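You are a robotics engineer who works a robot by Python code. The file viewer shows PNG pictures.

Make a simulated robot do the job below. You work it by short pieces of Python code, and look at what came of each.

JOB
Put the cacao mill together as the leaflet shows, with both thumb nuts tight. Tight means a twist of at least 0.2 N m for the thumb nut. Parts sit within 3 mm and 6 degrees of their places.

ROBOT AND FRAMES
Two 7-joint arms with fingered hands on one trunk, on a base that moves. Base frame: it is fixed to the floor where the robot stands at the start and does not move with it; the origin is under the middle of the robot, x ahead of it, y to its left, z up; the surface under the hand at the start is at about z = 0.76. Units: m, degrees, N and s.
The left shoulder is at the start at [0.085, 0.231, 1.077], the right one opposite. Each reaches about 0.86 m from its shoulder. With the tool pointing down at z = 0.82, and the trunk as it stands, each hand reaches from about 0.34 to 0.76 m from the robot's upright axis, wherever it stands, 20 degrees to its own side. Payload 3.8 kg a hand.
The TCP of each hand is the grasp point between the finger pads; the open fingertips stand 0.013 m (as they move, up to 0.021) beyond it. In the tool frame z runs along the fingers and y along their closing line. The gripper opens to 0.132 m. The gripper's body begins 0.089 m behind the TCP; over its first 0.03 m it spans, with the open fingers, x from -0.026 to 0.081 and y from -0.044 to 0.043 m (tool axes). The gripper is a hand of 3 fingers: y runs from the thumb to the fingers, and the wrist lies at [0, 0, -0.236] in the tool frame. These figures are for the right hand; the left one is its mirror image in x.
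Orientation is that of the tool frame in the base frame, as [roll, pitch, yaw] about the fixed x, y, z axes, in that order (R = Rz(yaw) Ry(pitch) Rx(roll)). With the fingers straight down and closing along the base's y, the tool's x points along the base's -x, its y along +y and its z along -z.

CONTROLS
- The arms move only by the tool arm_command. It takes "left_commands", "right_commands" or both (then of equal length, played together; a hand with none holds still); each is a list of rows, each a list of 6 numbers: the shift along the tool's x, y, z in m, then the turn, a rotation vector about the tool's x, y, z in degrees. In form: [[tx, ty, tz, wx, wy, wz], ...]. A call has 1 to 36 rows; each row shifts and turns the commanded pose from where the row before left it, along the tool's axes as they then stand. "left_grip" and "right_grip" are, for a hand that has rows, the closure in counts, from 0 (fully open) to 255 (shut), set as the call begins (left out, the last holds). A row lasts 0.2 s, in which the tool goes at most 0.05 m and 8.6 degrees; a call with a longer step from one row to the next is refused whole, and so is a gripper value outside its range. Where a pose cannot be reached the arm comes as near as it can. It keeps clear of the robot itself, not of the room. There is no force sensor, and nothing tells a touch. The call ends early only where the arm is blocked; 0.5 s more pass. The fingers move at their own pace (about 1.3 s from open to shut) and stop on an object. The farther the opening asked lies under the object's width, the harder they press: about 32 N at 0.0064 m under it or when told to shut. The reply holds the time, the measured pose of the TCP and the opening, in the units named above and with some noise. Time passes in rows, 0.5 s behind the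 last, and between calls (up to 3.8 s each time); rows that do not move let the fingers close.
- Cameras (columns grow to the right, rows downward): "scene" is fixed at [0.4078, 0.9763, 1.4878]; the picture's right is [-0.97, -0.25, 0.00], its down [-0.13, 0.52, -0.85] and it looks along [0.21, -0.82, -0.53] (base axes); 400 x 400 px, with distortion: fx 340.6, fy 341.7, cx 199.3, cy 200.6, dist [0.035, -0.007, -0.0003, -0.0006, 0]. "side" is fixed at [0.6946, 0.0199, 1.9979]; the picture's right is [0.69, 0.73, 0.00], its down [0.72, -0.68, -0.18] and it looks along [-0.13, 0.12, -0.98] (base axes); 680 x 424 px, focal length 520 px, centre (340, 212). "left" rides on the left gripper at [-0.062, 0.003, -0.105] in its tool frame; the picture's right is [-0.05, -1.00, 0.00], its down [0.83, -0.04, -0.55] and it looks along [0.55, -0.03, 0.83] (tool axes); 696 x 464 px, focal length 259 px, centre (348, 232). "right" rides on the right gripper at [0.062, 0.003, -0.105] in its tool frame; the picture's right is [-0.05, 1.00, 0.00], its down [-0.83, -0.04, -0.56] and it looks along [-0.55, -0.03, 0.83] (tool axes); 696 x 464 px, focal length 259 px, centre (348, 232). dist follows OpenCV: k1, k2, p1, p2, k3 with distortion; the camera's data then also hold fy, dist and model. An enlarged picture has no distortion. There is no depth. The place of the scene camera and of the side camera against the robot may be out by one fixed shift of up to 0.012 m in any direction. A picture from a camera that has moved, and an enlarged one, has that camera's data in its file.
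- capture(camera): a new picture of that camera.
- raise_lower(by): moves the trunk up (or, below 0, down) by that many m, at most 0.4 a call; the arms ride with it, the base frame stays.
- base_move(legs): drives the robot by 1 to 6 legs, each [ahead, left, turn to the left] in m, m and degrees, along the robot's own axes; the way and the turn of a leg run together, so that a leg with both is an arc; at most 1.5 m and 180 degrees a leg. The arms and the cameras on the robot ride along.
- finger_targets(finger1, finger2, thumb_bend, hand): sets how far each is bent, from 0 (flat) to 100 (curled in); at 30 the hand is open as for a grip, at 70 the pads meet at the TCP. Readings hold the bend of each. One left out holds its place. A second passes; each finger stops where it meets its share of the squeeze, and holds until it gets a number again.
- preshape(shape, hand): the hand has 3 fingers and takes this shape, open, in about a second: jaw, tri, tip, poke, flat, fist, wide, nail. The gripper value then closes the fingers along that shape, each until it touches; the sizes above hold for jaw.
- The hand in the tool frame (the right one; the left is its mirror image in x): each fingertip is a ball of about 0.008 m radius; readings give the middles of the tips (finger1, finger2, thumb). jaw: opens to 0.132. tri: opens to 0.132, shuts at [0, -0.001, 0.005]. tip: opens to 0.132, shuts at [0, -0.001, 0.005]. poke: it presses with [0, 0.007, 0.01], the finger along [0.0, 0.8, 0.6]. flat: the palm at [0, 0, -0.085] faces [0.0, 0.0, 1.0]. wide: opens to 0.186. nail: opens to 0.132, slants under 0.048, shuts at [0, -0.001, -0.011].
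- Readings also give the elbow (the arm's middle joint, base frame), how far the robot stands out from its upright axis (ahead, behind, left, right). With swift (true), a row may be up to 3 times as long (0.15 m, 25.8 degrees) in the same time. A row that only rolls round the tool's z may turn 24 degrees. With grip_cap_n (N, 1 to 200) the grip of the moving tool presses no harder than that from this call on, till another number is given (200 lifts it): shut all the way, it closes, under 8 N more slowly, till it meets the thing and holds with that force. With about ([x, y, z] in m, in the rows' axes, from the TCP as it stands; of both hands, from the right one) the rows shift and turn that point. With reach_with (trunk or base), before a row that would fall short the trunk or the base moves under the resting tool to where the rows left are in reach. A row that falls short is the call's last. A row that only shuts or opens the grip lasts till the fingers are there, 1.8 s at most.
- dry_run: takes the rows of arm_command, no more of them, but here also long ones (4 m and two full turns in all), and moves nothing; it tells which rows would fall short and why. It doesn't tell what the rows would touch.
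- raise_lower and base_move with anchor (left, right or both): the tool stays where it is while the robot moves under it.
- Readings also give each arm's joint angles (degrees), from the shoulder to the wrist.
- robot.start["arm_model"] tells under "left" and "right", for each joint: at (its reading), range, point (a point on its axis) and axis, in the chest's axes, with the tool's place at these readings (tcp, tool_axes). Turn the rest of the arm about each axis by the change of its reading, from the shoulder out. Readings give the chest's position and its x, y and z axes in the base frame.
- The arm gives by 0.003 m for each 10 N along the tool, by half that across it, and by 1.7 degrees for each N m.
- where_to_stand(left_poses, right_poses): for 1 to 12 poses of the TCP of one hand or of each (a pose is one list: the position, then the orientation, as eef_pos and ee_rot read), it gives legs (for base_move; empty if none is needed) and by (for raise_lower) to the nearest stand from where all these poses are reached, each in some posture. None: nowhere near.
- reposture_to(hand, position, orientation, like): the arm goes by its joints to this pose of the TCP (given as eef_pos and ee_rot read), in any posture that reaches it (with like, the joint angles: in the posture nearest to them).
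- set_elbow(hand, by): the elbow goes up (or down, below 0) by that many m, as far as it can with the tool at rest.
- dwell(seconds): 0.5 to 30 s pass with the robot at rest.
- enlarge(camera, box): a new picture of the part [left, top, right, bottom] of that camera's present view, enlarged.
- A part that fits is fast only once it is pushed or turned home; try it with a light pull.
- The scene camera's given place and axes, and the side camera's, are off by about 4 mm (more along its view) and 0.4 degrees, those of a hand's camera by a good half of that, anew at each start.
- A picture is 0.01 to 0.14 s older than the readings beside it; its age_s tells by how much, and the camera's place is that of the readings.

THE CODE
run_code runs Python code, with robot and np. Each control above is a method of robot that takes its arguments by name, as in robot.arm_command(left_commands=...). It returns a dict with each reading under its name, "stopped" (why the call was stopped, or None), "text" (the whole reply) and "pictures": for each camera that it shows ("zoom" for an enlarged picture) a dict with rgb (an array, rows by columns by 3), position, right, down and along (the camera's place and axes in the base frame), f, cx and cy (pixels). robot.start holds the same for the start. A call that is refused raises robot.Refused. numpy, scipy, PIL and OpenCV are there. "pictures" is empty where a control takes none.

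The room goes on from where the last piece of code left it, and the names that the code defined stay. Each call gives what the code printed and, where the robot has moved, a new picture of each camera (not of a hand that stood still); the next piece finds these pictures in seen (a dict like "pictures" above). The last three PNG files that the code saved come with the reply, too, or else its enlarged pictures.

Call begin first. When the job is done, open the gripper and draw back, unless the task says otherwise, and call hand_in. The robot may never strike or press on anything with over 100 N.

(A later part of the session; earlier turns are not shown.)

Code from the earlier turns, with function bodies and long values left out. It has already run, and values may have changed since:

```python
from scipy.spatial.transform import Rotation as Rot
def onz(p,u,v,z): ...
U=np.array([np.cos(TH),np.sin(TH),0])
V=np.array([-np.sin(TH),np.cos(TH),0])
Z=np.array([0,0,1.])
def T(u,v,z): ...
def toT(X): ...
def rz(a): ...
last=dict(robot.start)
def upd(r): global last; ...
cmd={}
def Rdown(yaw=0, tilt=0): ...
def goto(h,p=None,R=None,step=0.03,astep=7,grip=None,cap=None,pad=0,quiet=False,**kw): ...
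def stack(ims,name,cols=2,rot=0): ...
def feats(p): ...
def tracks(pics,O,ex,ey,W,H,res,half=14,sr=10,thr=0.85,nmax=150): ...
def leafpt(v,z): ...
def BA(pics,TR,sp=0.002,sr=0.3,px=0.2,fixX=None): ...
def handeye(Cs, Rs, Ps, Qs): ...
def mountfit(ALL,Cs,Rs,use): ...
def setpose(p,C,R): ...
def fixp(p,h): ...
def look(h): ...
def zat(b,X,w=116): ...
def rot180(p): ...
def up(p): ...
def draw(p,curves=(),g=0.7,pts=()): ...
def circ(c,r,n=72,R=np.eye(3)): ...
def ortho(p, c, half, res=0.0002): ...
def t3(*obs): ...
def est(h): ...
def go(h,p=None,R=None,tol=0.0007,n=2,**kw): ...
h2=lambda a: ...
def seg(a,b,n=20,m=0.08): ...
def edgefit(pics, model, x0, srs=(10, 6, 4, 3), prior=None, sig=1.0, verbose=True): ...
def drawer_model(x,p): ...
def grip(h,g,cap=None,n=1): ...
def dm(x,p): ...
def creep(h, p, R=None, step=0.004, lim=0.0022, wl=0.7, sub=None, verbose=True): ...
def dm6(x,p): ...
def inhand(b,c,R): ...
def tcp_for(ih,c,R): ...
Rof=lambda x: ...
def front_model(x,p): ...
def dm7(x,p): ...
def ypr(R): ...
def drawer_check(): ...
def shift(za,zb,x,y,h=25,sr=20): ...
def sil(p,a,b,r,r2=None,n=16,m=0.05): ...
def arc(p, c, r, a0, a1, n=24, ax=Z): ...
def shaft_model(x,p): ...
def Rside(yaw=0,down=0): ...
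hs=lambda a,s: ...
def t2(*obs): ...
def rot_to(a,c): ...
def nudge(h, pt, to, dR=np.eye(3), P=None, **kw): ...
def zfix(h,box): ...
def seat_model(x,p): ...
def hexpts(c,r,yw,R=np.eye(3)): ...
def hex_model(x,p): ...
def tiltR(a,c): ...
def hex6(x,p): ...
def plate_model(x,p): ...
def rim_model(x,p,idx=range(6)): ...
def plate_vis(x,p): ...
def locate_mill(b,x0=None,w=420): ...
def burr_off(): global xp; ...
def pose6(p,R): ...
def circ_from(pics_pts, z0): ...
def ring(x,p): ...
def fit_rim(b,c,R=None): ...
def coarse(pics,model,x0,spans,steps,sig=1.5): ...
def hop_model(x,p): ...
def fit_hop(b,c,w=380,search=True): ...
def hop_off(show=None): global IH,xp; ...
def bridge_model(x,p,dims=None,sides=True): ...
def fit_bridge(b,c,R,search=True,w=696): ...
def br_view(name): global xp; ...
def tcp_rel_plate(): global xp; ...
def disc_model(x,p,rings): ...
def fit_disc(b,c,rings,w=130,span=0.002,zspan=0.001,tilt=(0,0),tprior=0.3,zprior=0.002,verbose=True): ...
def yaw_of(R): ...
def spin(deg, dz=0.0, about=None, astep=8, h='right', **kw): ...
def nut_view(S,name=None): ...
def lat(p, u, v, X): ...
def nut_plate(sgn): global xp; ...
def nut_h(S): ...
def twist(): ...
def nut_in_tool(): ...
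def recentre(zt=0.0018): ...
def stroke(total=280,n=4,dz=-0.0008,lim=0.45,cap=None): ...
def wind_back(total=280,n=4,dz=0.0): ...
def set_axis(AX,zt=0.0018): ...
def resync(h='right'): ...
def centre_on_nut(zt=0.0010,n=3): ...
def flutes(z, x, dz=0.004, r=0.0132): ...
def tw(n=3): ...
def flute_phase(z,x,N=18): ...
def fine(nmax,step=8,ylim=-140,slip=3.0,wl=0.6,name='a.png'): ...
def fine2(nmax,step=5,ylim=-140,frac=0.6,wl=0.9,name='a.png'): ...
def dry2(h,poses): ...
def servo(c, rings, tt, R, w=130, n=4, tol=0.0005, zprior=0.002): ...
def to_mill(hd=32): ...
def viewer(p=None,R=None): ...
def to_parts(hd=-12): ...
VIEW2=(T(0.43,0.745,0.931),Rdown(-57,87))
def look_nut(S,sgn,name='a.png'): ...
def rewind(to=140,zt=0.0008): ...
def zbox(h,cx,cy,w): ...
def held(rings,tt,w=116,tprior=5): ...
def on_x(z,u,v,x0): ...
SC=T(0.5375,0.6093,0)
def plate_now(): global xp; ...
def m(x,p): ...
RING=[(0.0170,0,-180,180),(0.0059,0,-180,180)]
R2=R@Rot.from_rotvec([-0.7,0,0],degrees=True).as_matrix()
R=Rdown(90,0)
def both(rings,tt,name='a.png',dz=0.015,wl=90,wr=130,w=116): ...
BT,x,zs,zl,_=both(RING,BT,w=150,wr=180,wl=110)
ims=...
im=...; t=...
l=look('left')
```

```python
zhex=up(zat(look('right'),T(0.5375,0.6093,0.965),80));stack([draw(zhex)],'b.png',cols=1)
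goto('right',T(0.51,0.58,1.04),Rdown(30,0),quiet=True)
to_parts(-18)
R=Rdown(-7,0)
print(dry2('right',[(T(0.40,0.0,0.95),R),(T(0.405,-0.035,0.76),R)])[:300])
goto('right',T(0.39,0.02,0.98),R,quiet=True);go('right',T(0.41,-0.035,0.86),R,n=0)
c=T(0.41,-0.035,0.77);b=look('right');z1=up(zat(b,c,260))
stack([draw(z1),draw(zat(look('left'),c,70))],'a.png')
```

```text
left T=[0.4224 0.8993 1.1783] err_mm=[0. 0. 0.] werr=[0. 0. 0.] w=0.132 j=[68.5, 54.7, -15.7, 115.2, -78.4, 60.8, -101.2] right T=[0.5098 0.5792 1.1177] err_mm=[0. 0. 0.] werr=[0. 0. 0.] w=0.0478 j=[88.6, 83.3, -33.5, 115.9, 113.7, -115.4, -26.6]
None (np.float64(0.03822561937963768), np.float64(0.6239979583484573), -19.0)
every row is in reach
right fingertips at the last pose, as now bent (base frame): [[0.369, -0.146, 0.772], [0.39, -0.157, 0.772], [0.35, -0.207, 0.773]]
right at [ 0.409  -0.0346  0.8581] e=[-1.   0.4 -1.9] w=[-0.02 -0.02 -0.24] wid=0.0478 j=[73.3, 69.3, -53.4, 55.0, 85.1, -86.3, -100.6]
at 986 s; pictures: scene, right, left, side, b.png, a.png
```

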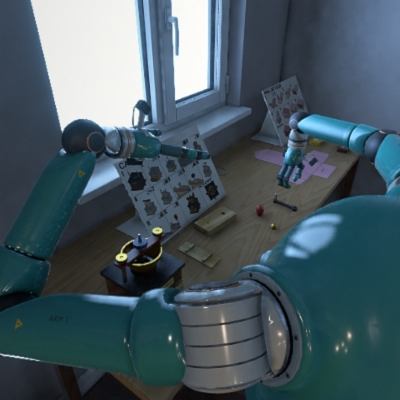

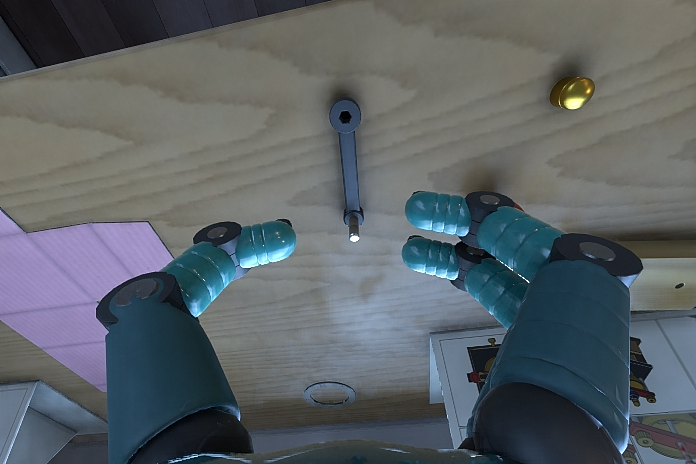

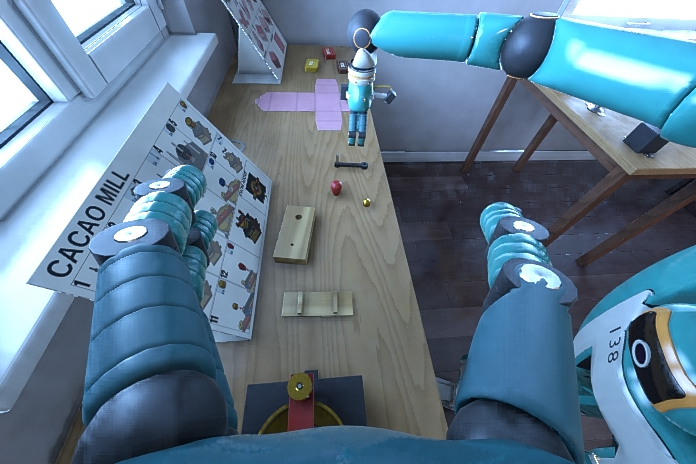

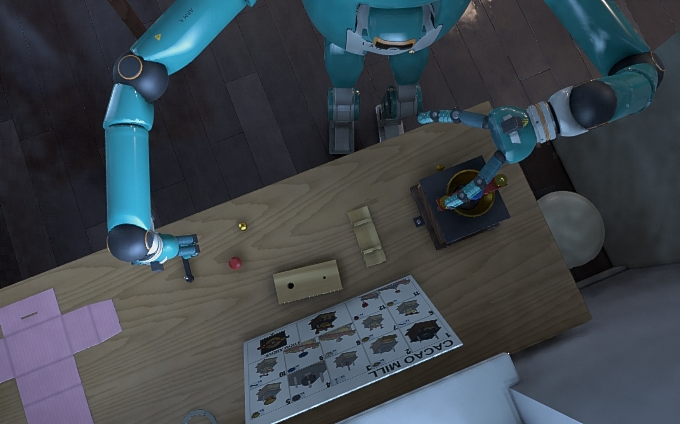

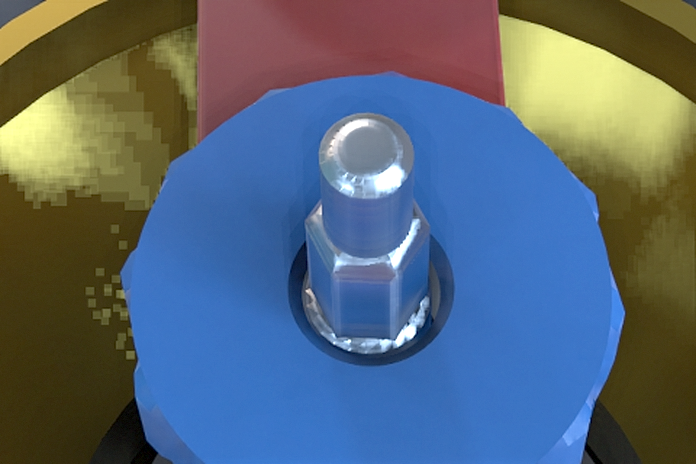

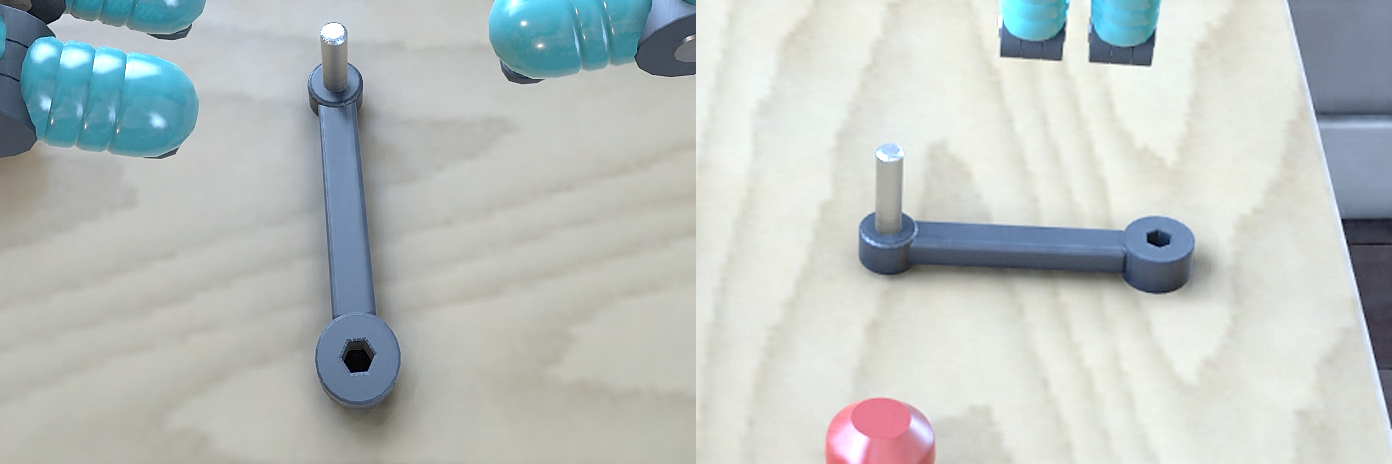

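```python
go('right',T(0.415,-0.035,0.825),R,n=0)
b=look('right');za=up(zat(b,T(0.378,-0.031,0.772),100));zb=up(zat(b,T(0.415,-0.035,0.772),260))
R9=Rdown(-97,25)
print(dry2('right',[(T(0.41,-0.05,0.85),Rdown(-50,10)),(T(0.41,-0.075,0.815),R9)])[:200])
goto('right',T(0.41,-0.05,0.87),Rdown(-60,0),quiet=True);go('right',T(0.405,-0.085,0.83),Rdown(-97,10),n=0)
b=look('right');zc=up(zat(b,T(0.413,-0.035,0.775),220))
stack([draw(za),draw(zb),draw(zc)],'a.png')
```

```text
right at [ 0.4142 -0.0335  0.8257] e=[-0.8  1.5  0.7] w=[-0.22 -0.06 -0.3 ] wid=0.0478 j=[71.7, 66.0, -53.7, 51.4, 83.8, -83.2, -101.9]
every row is in reach
right fingertips at the last pose, as now bent (base frame): [[0.39, -0.218, 0.821], [0.379, -0.237, 0.831], [0.329, -0.198, 0.827]]
right at [ 0.4032 -0.0841  0.8297] e=[-1.8  0.9 -0.3] w=[-0.04 -0.05  0.06] wid=0.0478 j=[72.4, 66.3, -55.6, 49.2, 75.6, -80.1, -12.9]
at 991 s; pictures: scene, right, side, a.png
```

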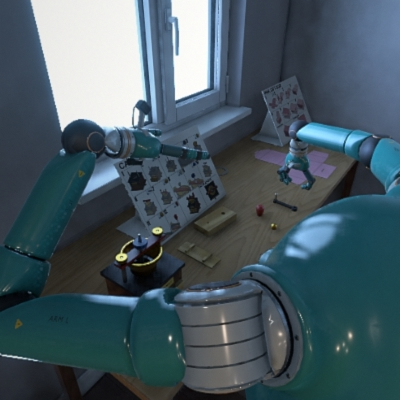

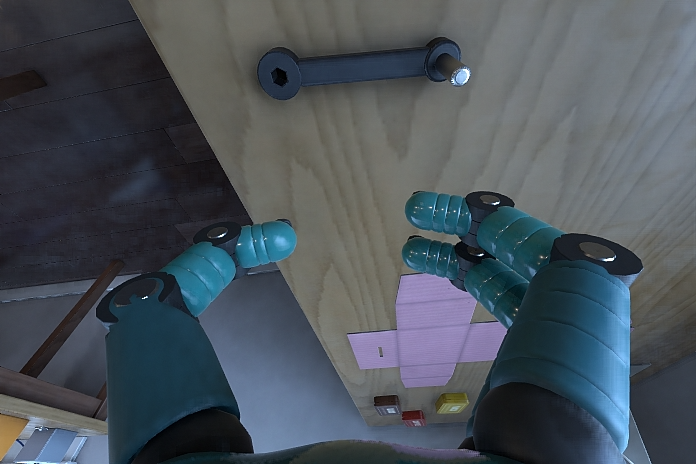

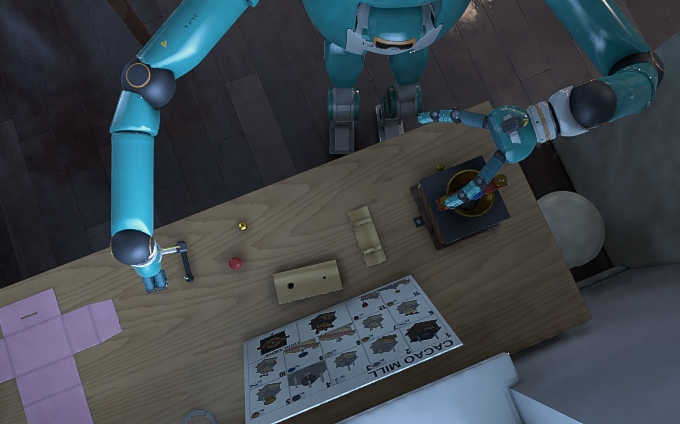

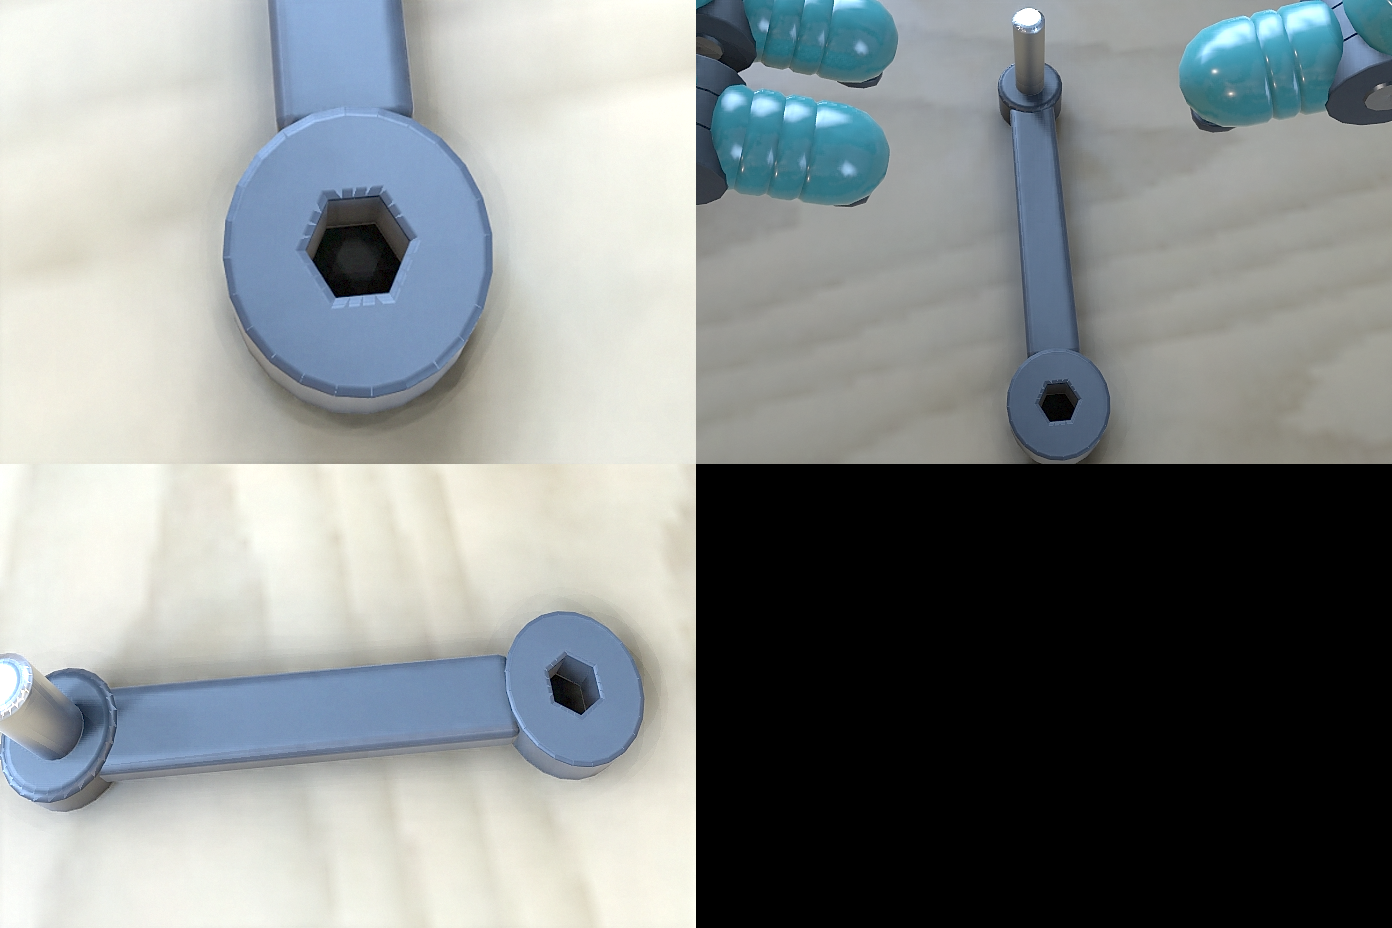

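```python
h1=onz(za,358,247,0.772);h2=onz(zc,574,684-464,0.772);print(toT(h1),toT(h2))
print(t2((za,358,247),(zc,574,684-464)))
print('boss',t2((zb,1030-696,89),(zc,60,731-464)),'pin top',t2((zb,1027-696,17),(zc,6,683-464)))
hexv=[(329,198),(383,195),(411,239),(392,293),(336,297),(307,253)]
H=np.array([toT(onz(za,u,v,0.7712)) for u,v in hexv]);Hc=H.mean(0);print(Hc,np.round(np.linalg.norm(H-Hc,axis=1)*1e3,2),np.round(np.degrees(np.arctan2((H-Hc)[:,1],(H-Hc)[:,0])),1))
for a in [(224,258),(492,258),(233,258),(483,258)]: print(np.linalg.norm(onz(za,*a,0.7716)-h1)*1e3)
for a in [(272,60),(407,60),(1012-696,130),(1056-696,130)]:
    print(toT(onz(za if a[1]==60 else zb,*a,0.7695)))
```

```text
[ 0.3765 -0.0318  0.772 ] [ 0.3767 -0.0306  0.772 ]
(array([ 0.3755, -0.0315,  0.7725]), array([0.7777, 0.7673]))
boss (array([ 0.4592, -0.0398,  0.7661]), array([0.7674, 0.7648])) pin top (array([ 0.4576, -0.0391,  0.7989]), array([0.8007, 0.7971]))
[ 0.3767 -0.032   0.7712] [4.39 4.34 4.22 4.37 4.32 4.33] [  24.2  -37.3  -93.5 -154.5  142.9   87.5]
10.874886508778921
10.879256502624338
10.149440465460797
10.152981206390004
[ 0.393  -0.0275  0.7695]
[ 0.391  -0.039   0.7695]
[ 0.4455 -0.0326  0.7695]
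[ 0.4435 -0.0442  0.7695]
at 991 s; pictures: none, as the robot has not moved
```

```python
CK=dict(L=0.082,rb=0.0078,zb=0.0,wa=0.0058,za=-0.0025,rh=0.01088)
def crank_R(x): return rz(-21.1)@Rot.from_euler('ZYX',[x[3],x[4],x[5]],degrees=True).as_matrix()
def crank_model(x,p,K=None):
    K=K or CK;Rc=crank_R(x);c=T(*x[:3]);ex,ey,ez=Rc.T
    cs=[arc(p,c-ez*0.0007,K['rh'],70,290,44,ez)]
    a=np.radians(30+60*np.arange(7));hv=c-ez*0.0008+0.00433*(np.cos(a)[:,None]*ex+np.sin(a)[:,None]*ey)
    cs+=[np.linspace(hv[i],hv[i+1],7)[1:-1] for i in range(6)]
    for s in(1,-1): cs.append(np.linspace(c+ex*0.013+s*ey*K['wa']+ez*K['za'],c+ex*(K['L']-0.012)+s*ey*K['wa']+ez*K['za'],30))
    cs.append(circ(c+ex*K['L']+ez*K['zb'],K['rb'],36,Rc))
    return cs
print(np.round(crank_R([0,0,0,0,0,0])[:,0]-U,4))
x=np.array([0.3767,-0.032,0.772,-5.6,0,0])
stack([draw(q,crank_model(x,q)) for q in (za,zb,zc,z1)],'a.png')
```

```text
[0. 0. 0.]
at 991 s; pictures: a.png
```

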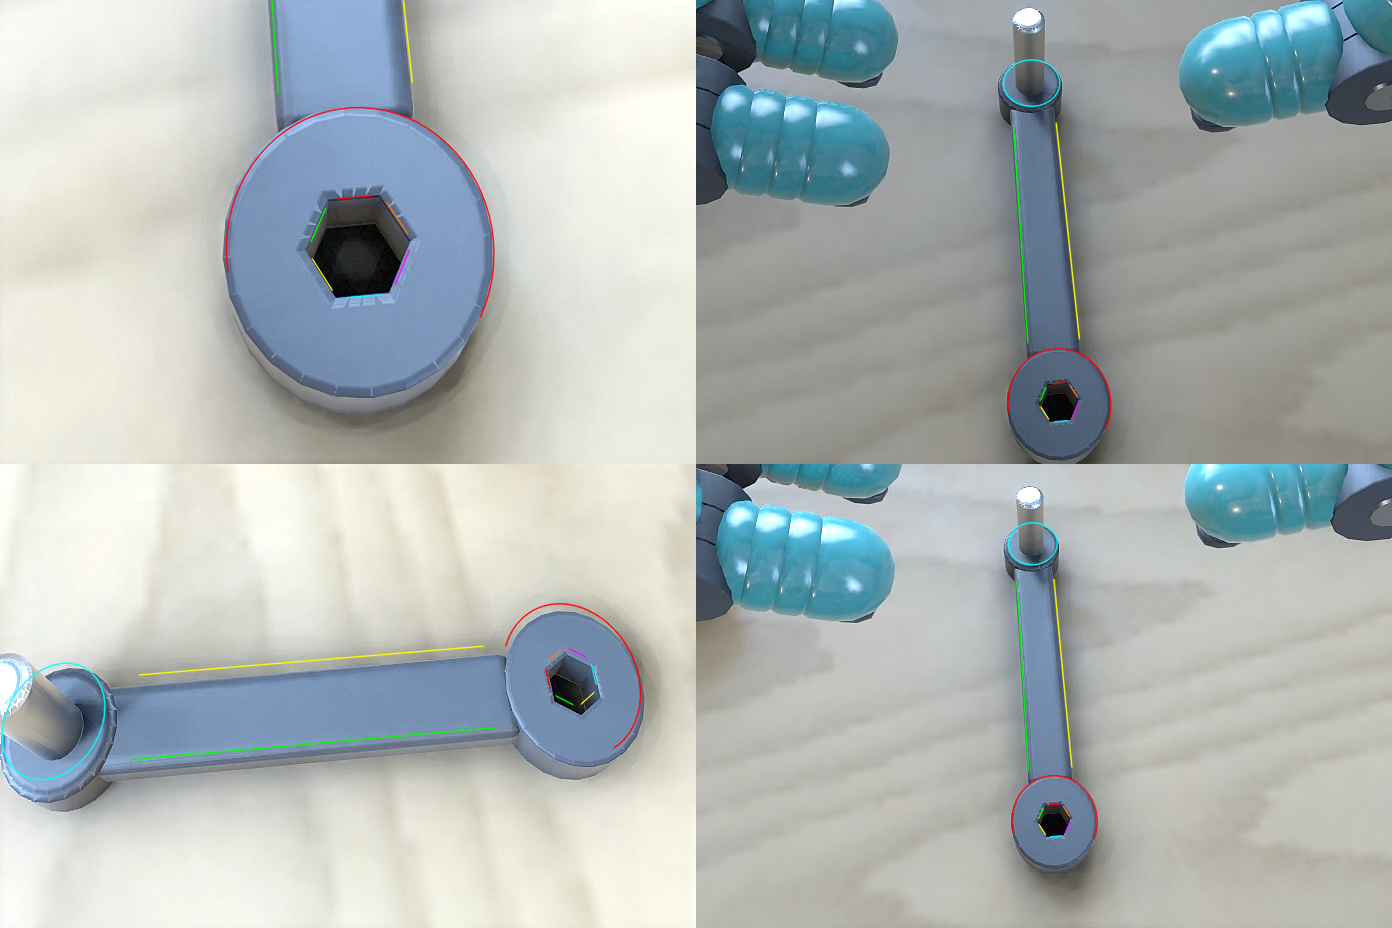

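```python
def mk(y,p): return crank_model([y[0],y[1],0.772,y[2],0,0],p,dict(L=y[3],rb=y[4],zb=-0.0012,wa=y[5],za=-0.0025,rh=0.01088))
y=edgefit([zb],mk,[0.3767,-0.032,-5.6,0.081,0.0082,0.0058],srs=(4,3,2),prior=[.01,.01,3,.002,.001,.001]);print(y*1e3)
CK=dict(L=y[3],rb=y[4],zb=-0.0012,wa=y[5],za=-0.0025,rh=0.01088)
def fit_crank(x,tp=0.3,zp=0.002,w=330,verbose=False):
    b=look('right');c=T(*x[:3]);ex=crank_R(x)[:,0]
    zh=up(zat(b,c,130));zw=up(zat(b,c+ex*0.03,w))
    x=coarse([zh],lambda x,p:crank_model(x,p)[:7],x,[.002,.002,0,0,0,0],[.0003,.0003,.001,1,1,1],sig=2)
    x=edgefit([zh,zw],crank_model,x,srs=(5,3,2.5),prior=[.01,.01,zp,5,tp,tp],verbose=verbose)
    P,Q=b['tcp'];t=Q.T@(T(*x[:3])-P)
    print('hub in tool',np.round(t*1e3,1),np.round(x,4),'yaw diff',round(x[3]-yaw_of(Q),2),'lag',np.round(toT(P-cmd['right'][0])*1e3,1),'wid',last['right_width'])
    return x,t,zh,zw
xk=np.array([y[0],y[1],0.772,y[2],0,0]);R=Rdown(y[2],0);CT=np.array([0.041,0.0,-0.0141])
goto('right',T(0.41,-0.05,0.87),Rdown(-50,0),quiet=True,grip=208)
go('right',T(*xk[:3])-R@CT+Z*0.06,R,n=0)
go('right',T(*xk[:3])-R@CT+Z*0.025,R,n=1,step=0.012)
xk,t,zh,zw=fit_crank(xk)
stack([draw(q,crank_model(xk,q)) for q in (zh,zw)],'a.png')
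```

```text
fit [ 0.3768 -0.0319 -5.5727  0.0816  0.0088  0.0057] med px 0.11 inl 0.93
[  376.8068   -31.8654 -5572.701     81.5845     8.7914     5.6857]
right at [ 0.4163 -0.035   0.8186] e=[-1.4  0.9  0.7] w=[ 0.12 -0.1   0.02] wid=0.0238 j=[71.8, 64.5, -54.4, 48.7, 84.0, -82.3, -105.0]
right at [ 0.4186 -0.0351  0.7832] e=[0.9 0.7 0.3] w=[ 0.14 -0.09 -0.14] wid=0.0238 j=[70.3, 60.6, -54.5, 43.4, 83.0, -79.1, -107.2]
hub in tool [41.8 -0.8 10.5] [ 0.3769 -0.0317  0.7726 -5.4824  0.2582  0.0344] yaw diff 0.23 lag [0.9 0.7 0.3] wid 0.0238
at 996 s; pictures: scene, right, side, a.png
```

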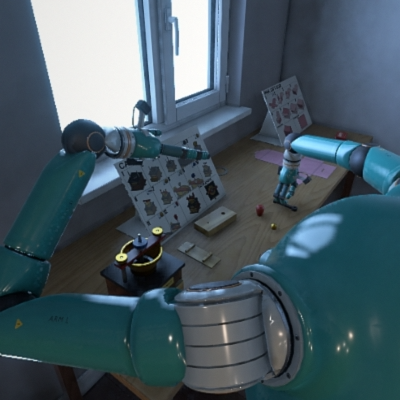

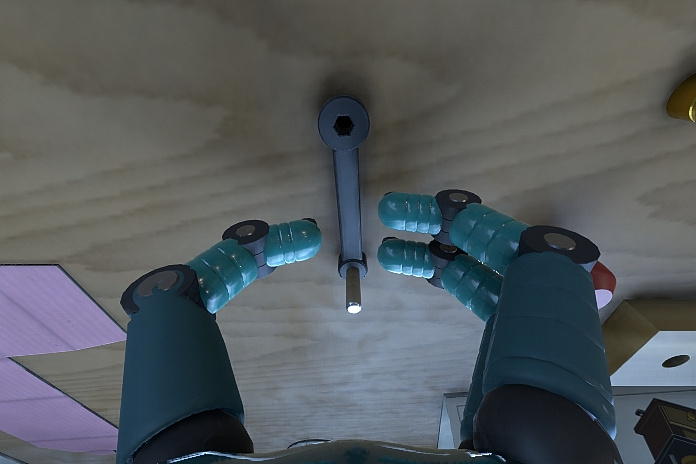

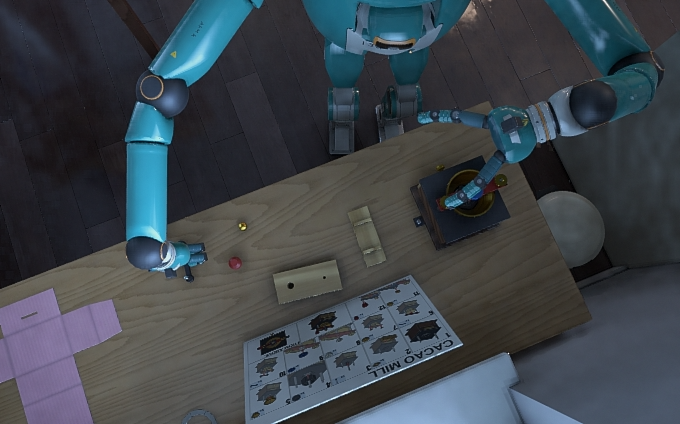

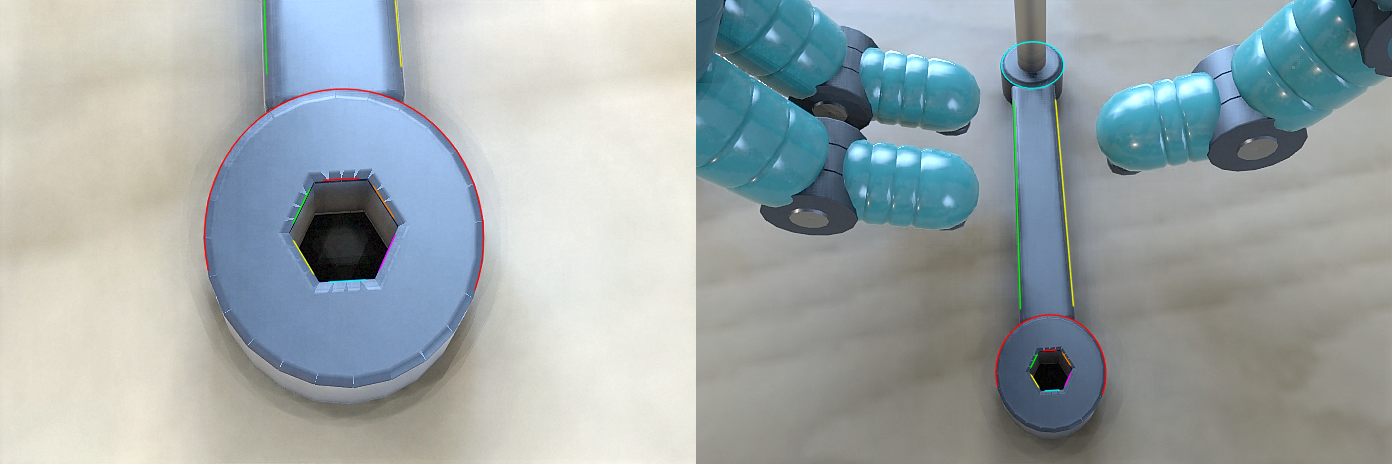

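```python
R2=R@Rot.from_rotvec([-0.8,0,0],degrees=True).as_matrix()
goto('right',cmd['right'][0]+R@(t-np.array([0.041,0.0,-0.011])),R2,step=0.008,quiet=True,pad=1)
xk,t,zh,zw=fit_crank(xk)
goto('right',cmd['right'][0]+R@np.array([t[0]-0.041,t[1],0]),R2,quiet=True,pad=1)
resync();cmd['right']=(cmd['right'][0],R2)
xk,t,zh,zw=fit_crank(xk);t0=t[2]
for i in range(8):
    goto('right',cmd['right'][0]-Z*0.001,R2,quiet=True,pad=1)
    xk,t,zh,zw=fit_crank(xk)
    if t[2]>t0-0.001*(i+1)+0.0013: break
stack([draw(zw),draw(zat(look('left'),T(0.415,-0.035,0.772),70))],'a.png')
```

```text
hub in tool [ 40.4   0.8 -11. ] [ 0.3769 -0.0318  0.7725 -5.5639  0.4222  0.0316] yaw diff -0.15 lag [0.3 0.3 0.2] wid 0.0238
hub in tool [41.5  0.2 -9.9] [ 0.376  -0.0317  0.7722 -5.4963  0.4625  0.034 ] yaw diff -0.11 lag [0. 0. 0.] wid 0.0238
hub in tool [ 41.6   0.2 -11.4] [ 0.377  -0.0325  0.7725 -5.5291  0.4873  0.037 ] yaw diff -0.14 lag [ 1.1 -0.8 -0.1] wid 0.0238
hub in tool [ 41.5   0.3 -12.5] [ 0.3773 -0.0328  0.7722 -5.6054  0.4155  0.0505] yaw diff -0.15 lag [ 1.3 -1.2 -0.6] wid 0.0238
hub in tool [ 41.5   0.3 -13.5] [ 0.3774 -0.0329  0.7728 -5.5702  0.4753  0.0149] yaw diff -0.16 lag [ 1.4 -1.2  0.1] wid 0.0238
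hub in tool [ 41.6   0.2 -14.6] [ 0.3771 -0.0327  0.7725 -5.5867  0.4752  0.058 ] yaw diff -0.17 lag [ 1.2 -0.9 -0.3] wid 0.0238
hub in tool [ 41.6   0.2 -15.2] [ 0.3767 -0.0314  0.7729 -5.4873  0.421   0.0577] yaw diff -0.11 lag [0.8 0.3 0.5] wid 0.0238
hub in tool [ 41.6   0.2 -15.4] [ 0.3767 -0.0314  0.7731 -5.5174  0.4776  0.0254] yaw diff -0.14 lag [0.8 0.3 1.5] wid 0.0237
hub in tool [ 41.6   0.1 -15.5] [ 0.3773 -0.0316  0.7721 -5.5352  0.4828  0.056 ] yaw diff -0.12 lag [1.4 0.2 1.3] wid 0.0244
at 1001 s; pictures: scene, right, side, a.png
```

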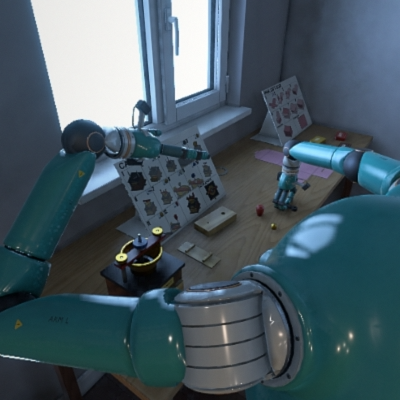

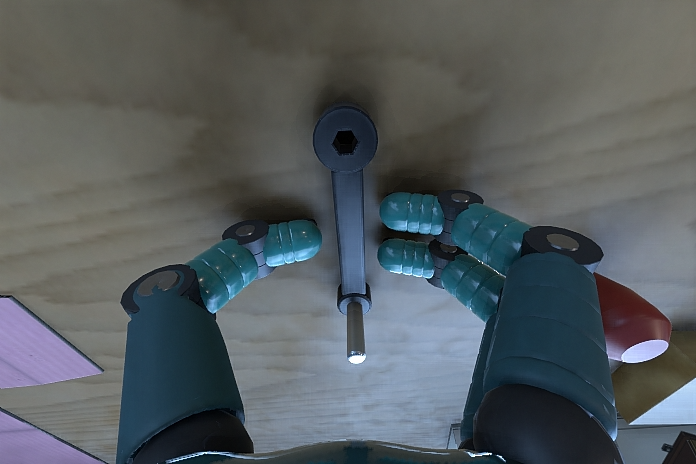

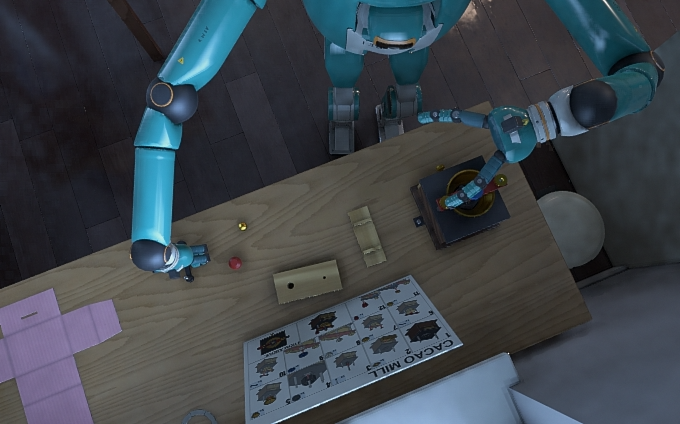

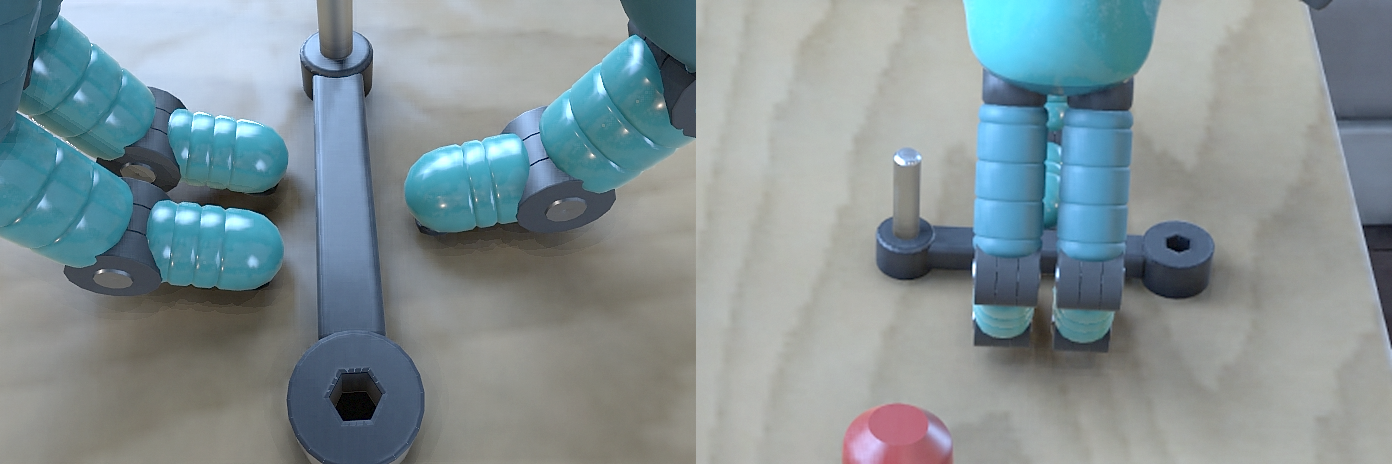

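```python
goto('right',cmd['right'][0]+Z*0.0005,R2,quiet=True)
grip('right',255,cap=8,n=3)
xk,t,zh,zw=fit_crank(xk)
goto('right',cmd['right'][0]+Z*0.007,R2,step=0.004,quiet=True)
xk[2]+=0.0055
for i in range(3):
    xk,t,zh,zw=fit_crank(xk,tp=3);upd(robot.dwell(seconds=6))
xk,t,zh,zw=fit_crank(xk,tp=3);print(last['right_fingertips'])
stack([draw(zw,crank_model(xk,zw)),draw(zat(look('left'),T(0.415,-0.035,0.772),70))],'a.png')
```

```text
grip 255 w 0.0106 [73.0, 73.0, 56.0] [[0.0121, 0.0112, -0.0112], [-0.0118, 0.0112, -0.0111], [0.0007, -0.0167, -0.0133]] None
hub in tool [ 41.6  -0.7 -16. ] [ 0.3764 -0.0336  0.7724 -5.969   0.1221  0.0019] yaw diff -0.52 lag [ 0.5 -1.   0.7] wid 0.0106
hub in tool [ 40.8  -1.9 -15.7] [ 0.3768 -0.0348  0.7784 -5.4565  0.8308 -0.7525] yaw diff -0.03 lag [ 0.3 -1.   0.1] wid 0.0072
hub in tool [ 40.9  -1.8 -15.7] [ 0.377  -0.0349  0.7783 -5.4134  0.9404 -1.0269] yaw diff 0.01 lag [ 0.5 -1.1 -0.1] wid 0.0072
hub in tool [ 41.   -1.8 -14.7] [ 0.3769 -0.0349  0.7772 -5.595  -0.861   0.1657] yaw diff -0.17 lag [ 0.5 -1.1 -0.1] wid 0.0079
hub in tool [ 40.9  -2.  -15.9] [ 0.3769 -0.0351  0.7784 -5.1678 -0.5661 -0.4361] yaw diff 0.26 lag [ 0.5 -1.1 -0.1] wid 0.007
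[[0.012, 0.0105, -0.0115], [-0.0124, 0.0108, -0.0103], [0.0005, -0.0135, -0.0122]]
at 1022 s; pictures: scene, right, side, a.png
```

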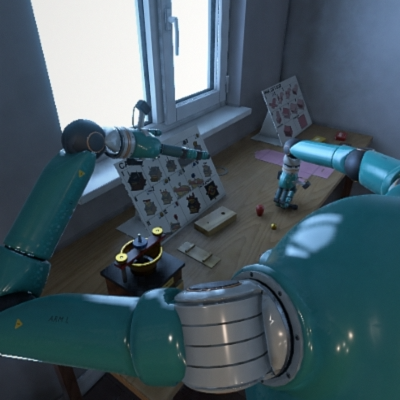

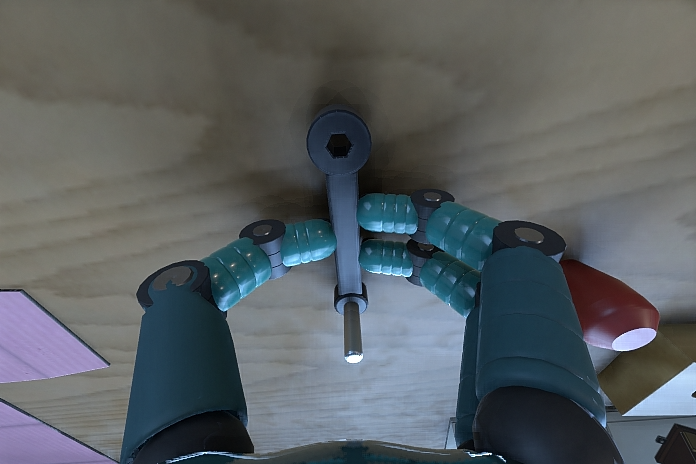

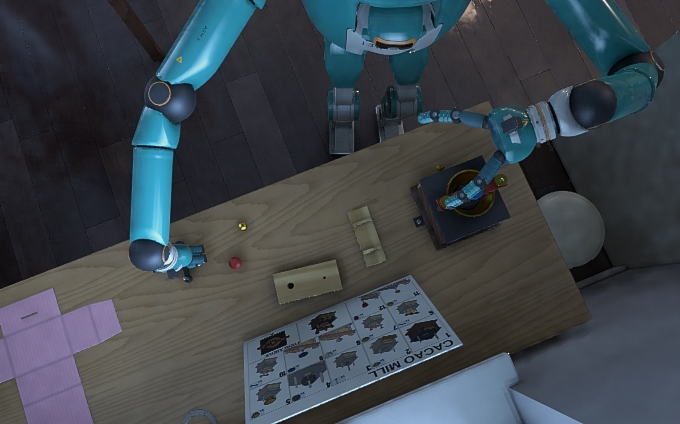

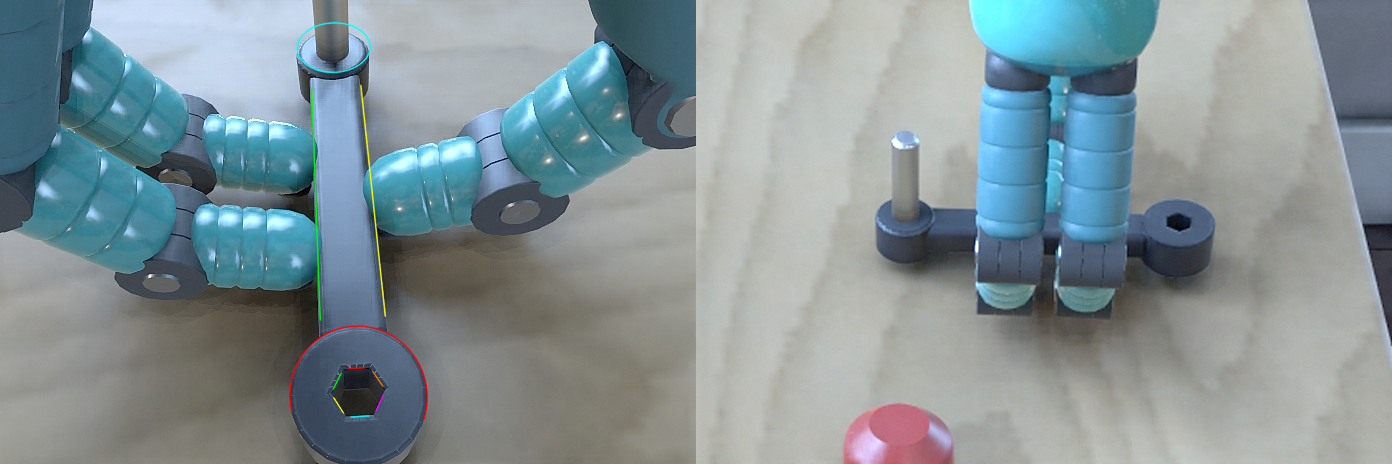

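```python
resync();goto('right',cmd['right'][0]+Z*0.06,R2,step=0.012,quiet=True)
goto('right',T(0.39,0.05,0.98),R2,quiet=True,step=0.025);goto('right',T(0.34,0.22,1.12),Rdown(-20,0),step=0.025)
def crank_guess(t,dyaw=0.0):
    P,Q=est('right');return np.array([*toT(P+Q@t),yaw_of(Q)+dyaw,0,0])
CT=t.copy()
xk,t,zh,zw=fit_crank(crank_guess(CT),tp=3)
ims=[draw(zw)]
if np.linalg.norm(t-CT)<0.003:
    to_mill();viewer(*VIEW2)
    xk,t,zh,zw=fit_crank(crank_guess(t),tp=3);ims.append(draw(zw))
    print(dry2('right',[(T(0.5375,0.568,1.03),Rdown(-30,0)),(T(0.5375,0.568,1.02),Rdown(-90,0)),(T(0.5375,0.568,0.95),Rdown(-90,0))])[:300])
stack(ims,'a.png')
```

```text
right T=[0.339  0.2206 1.1184] err_mm=[-1.   0.6 -1.6] werr=[-0.2  0.1 -0.1] w=0.0072 j=[104.0, 84.1, -55.9, 108.4, 112.1, -108.2, -35.1]
hub in tool [ 40.7  -1.8 -15.3] [  0.3001   0.2329   1.1338 -20.0394   0.0911  -1.0354] yaw diff 0.04 lag [-1.   0.6 -1.5] wid 0.0072
None (np.float64(0.03796043700814351), np.float64(0.6235740735647617), 32.900000000000006)
right T=[0.5435 0.6135 1.0393] err_mm=[0. 0. 0.] werr=[0. 0. 0.] w=0.0072 j=[105.4, 86.8, -39.7, 113.5, 113.9, -115.1, -28.9] left T=[0.4159 0.9067 1.1   ] err_mm=[0. 0. 0.] werr=[0. 0. 0.] w=0.132 j=[77.6, 59.3, -11.1, 121.7, -79.5, 61.7, -94.6]
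left at [0.4292 0.7447 0.9314] e=[-0.8 -0.3  0.4] w=[-0.03  0.04  0.01] wid=0.132 j=[54.3, 32.0, -31.0, 122.2, -93.0, 41.5, -124.1]
hub in tool [ 40.6  -1.9 -15.4] [ 0.5109  0.5906  1.0538 32.1003  0.5752 -1.1536] yaw diff 0.26 lag [ 0.9  0.1 -1.1] wid 0.0072
every row is in reach
right fingertips at the last pose, as now bent (base frame): [[0.72, 0.343, 0.961], [0.711, 0.321, 0.961], [0.693, 0.341, 0.962]]
at 1035 s; pictures: scene, right, left, side, a.png
```

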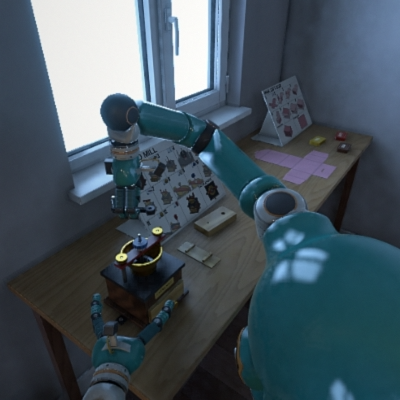

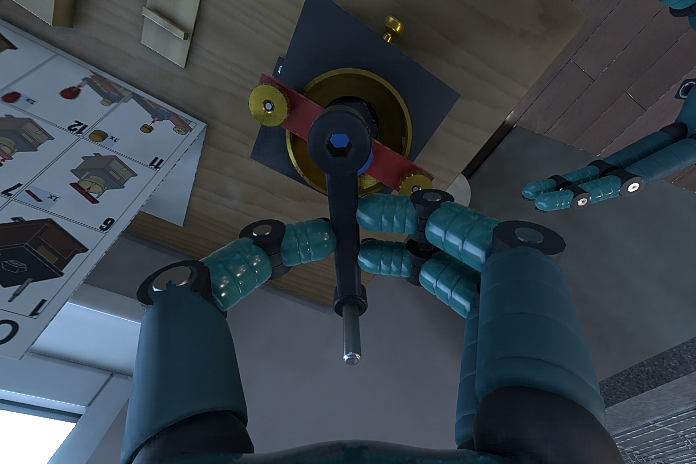

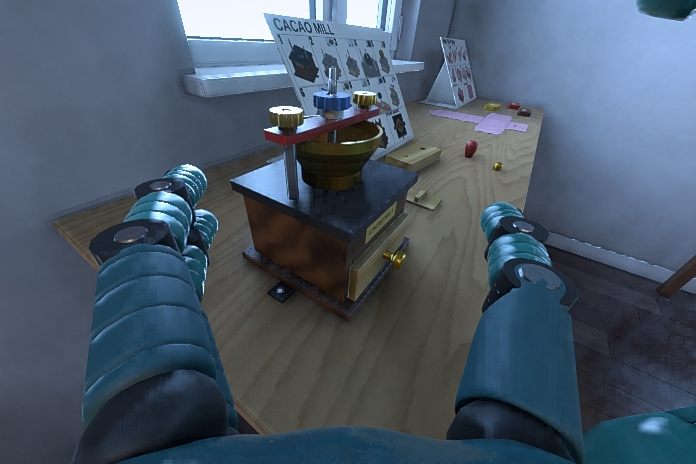

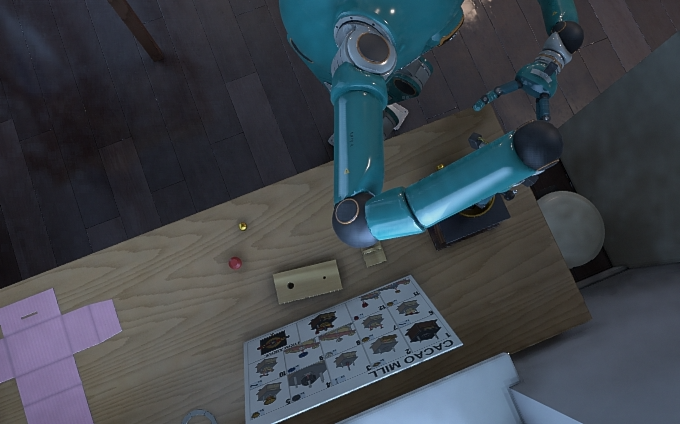

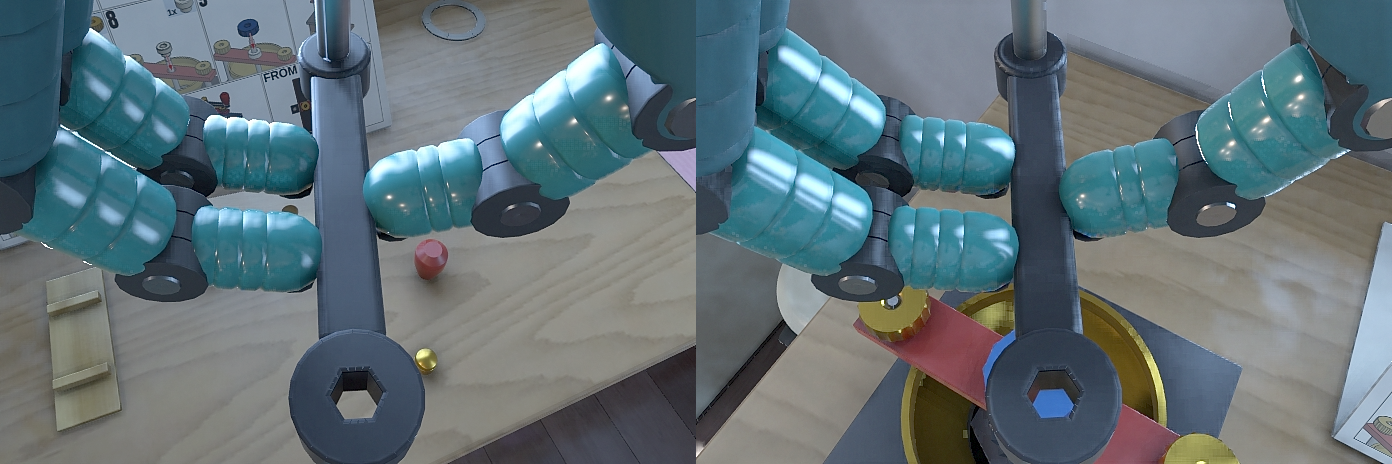

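```python
CT=t.copy();R=Rdown(-90.3,0)
goto('right',T(0.5375,0.575,1.03),Rdown(-30,0),quiet=True);goto('right',SC-V*0.022+Z*1.02-R@CT,R,quiet=True)
go('right',SC-V*0.022+Z*0.997-R@CT,R,step=0.012,n=1)
b=look('right');zs=up(zat(b,SC+Z*0.967,70));zs2=up(zat(b,SC+Z*0.967-V*0.01,170))
l=look('left');zl=zat(l,SC+Z*0.98-V*0.04,150)
stack([draw(zs),draw(zs2),draw(zl),draw(zat(l,SC+Z*0.966,50))],'a.png')
```

```text
right at [0.5391 0.546  0.9793] e=[-0.1 -0.7 -2.3] w=[ 0.04 -0.15  0.03] wid=0.0069 j=[102.6, 107.8, -52.5, 125.3, 115.0, -97.8, 80.7]
at 1041 s; pictures: scene, right, side, a.png
```

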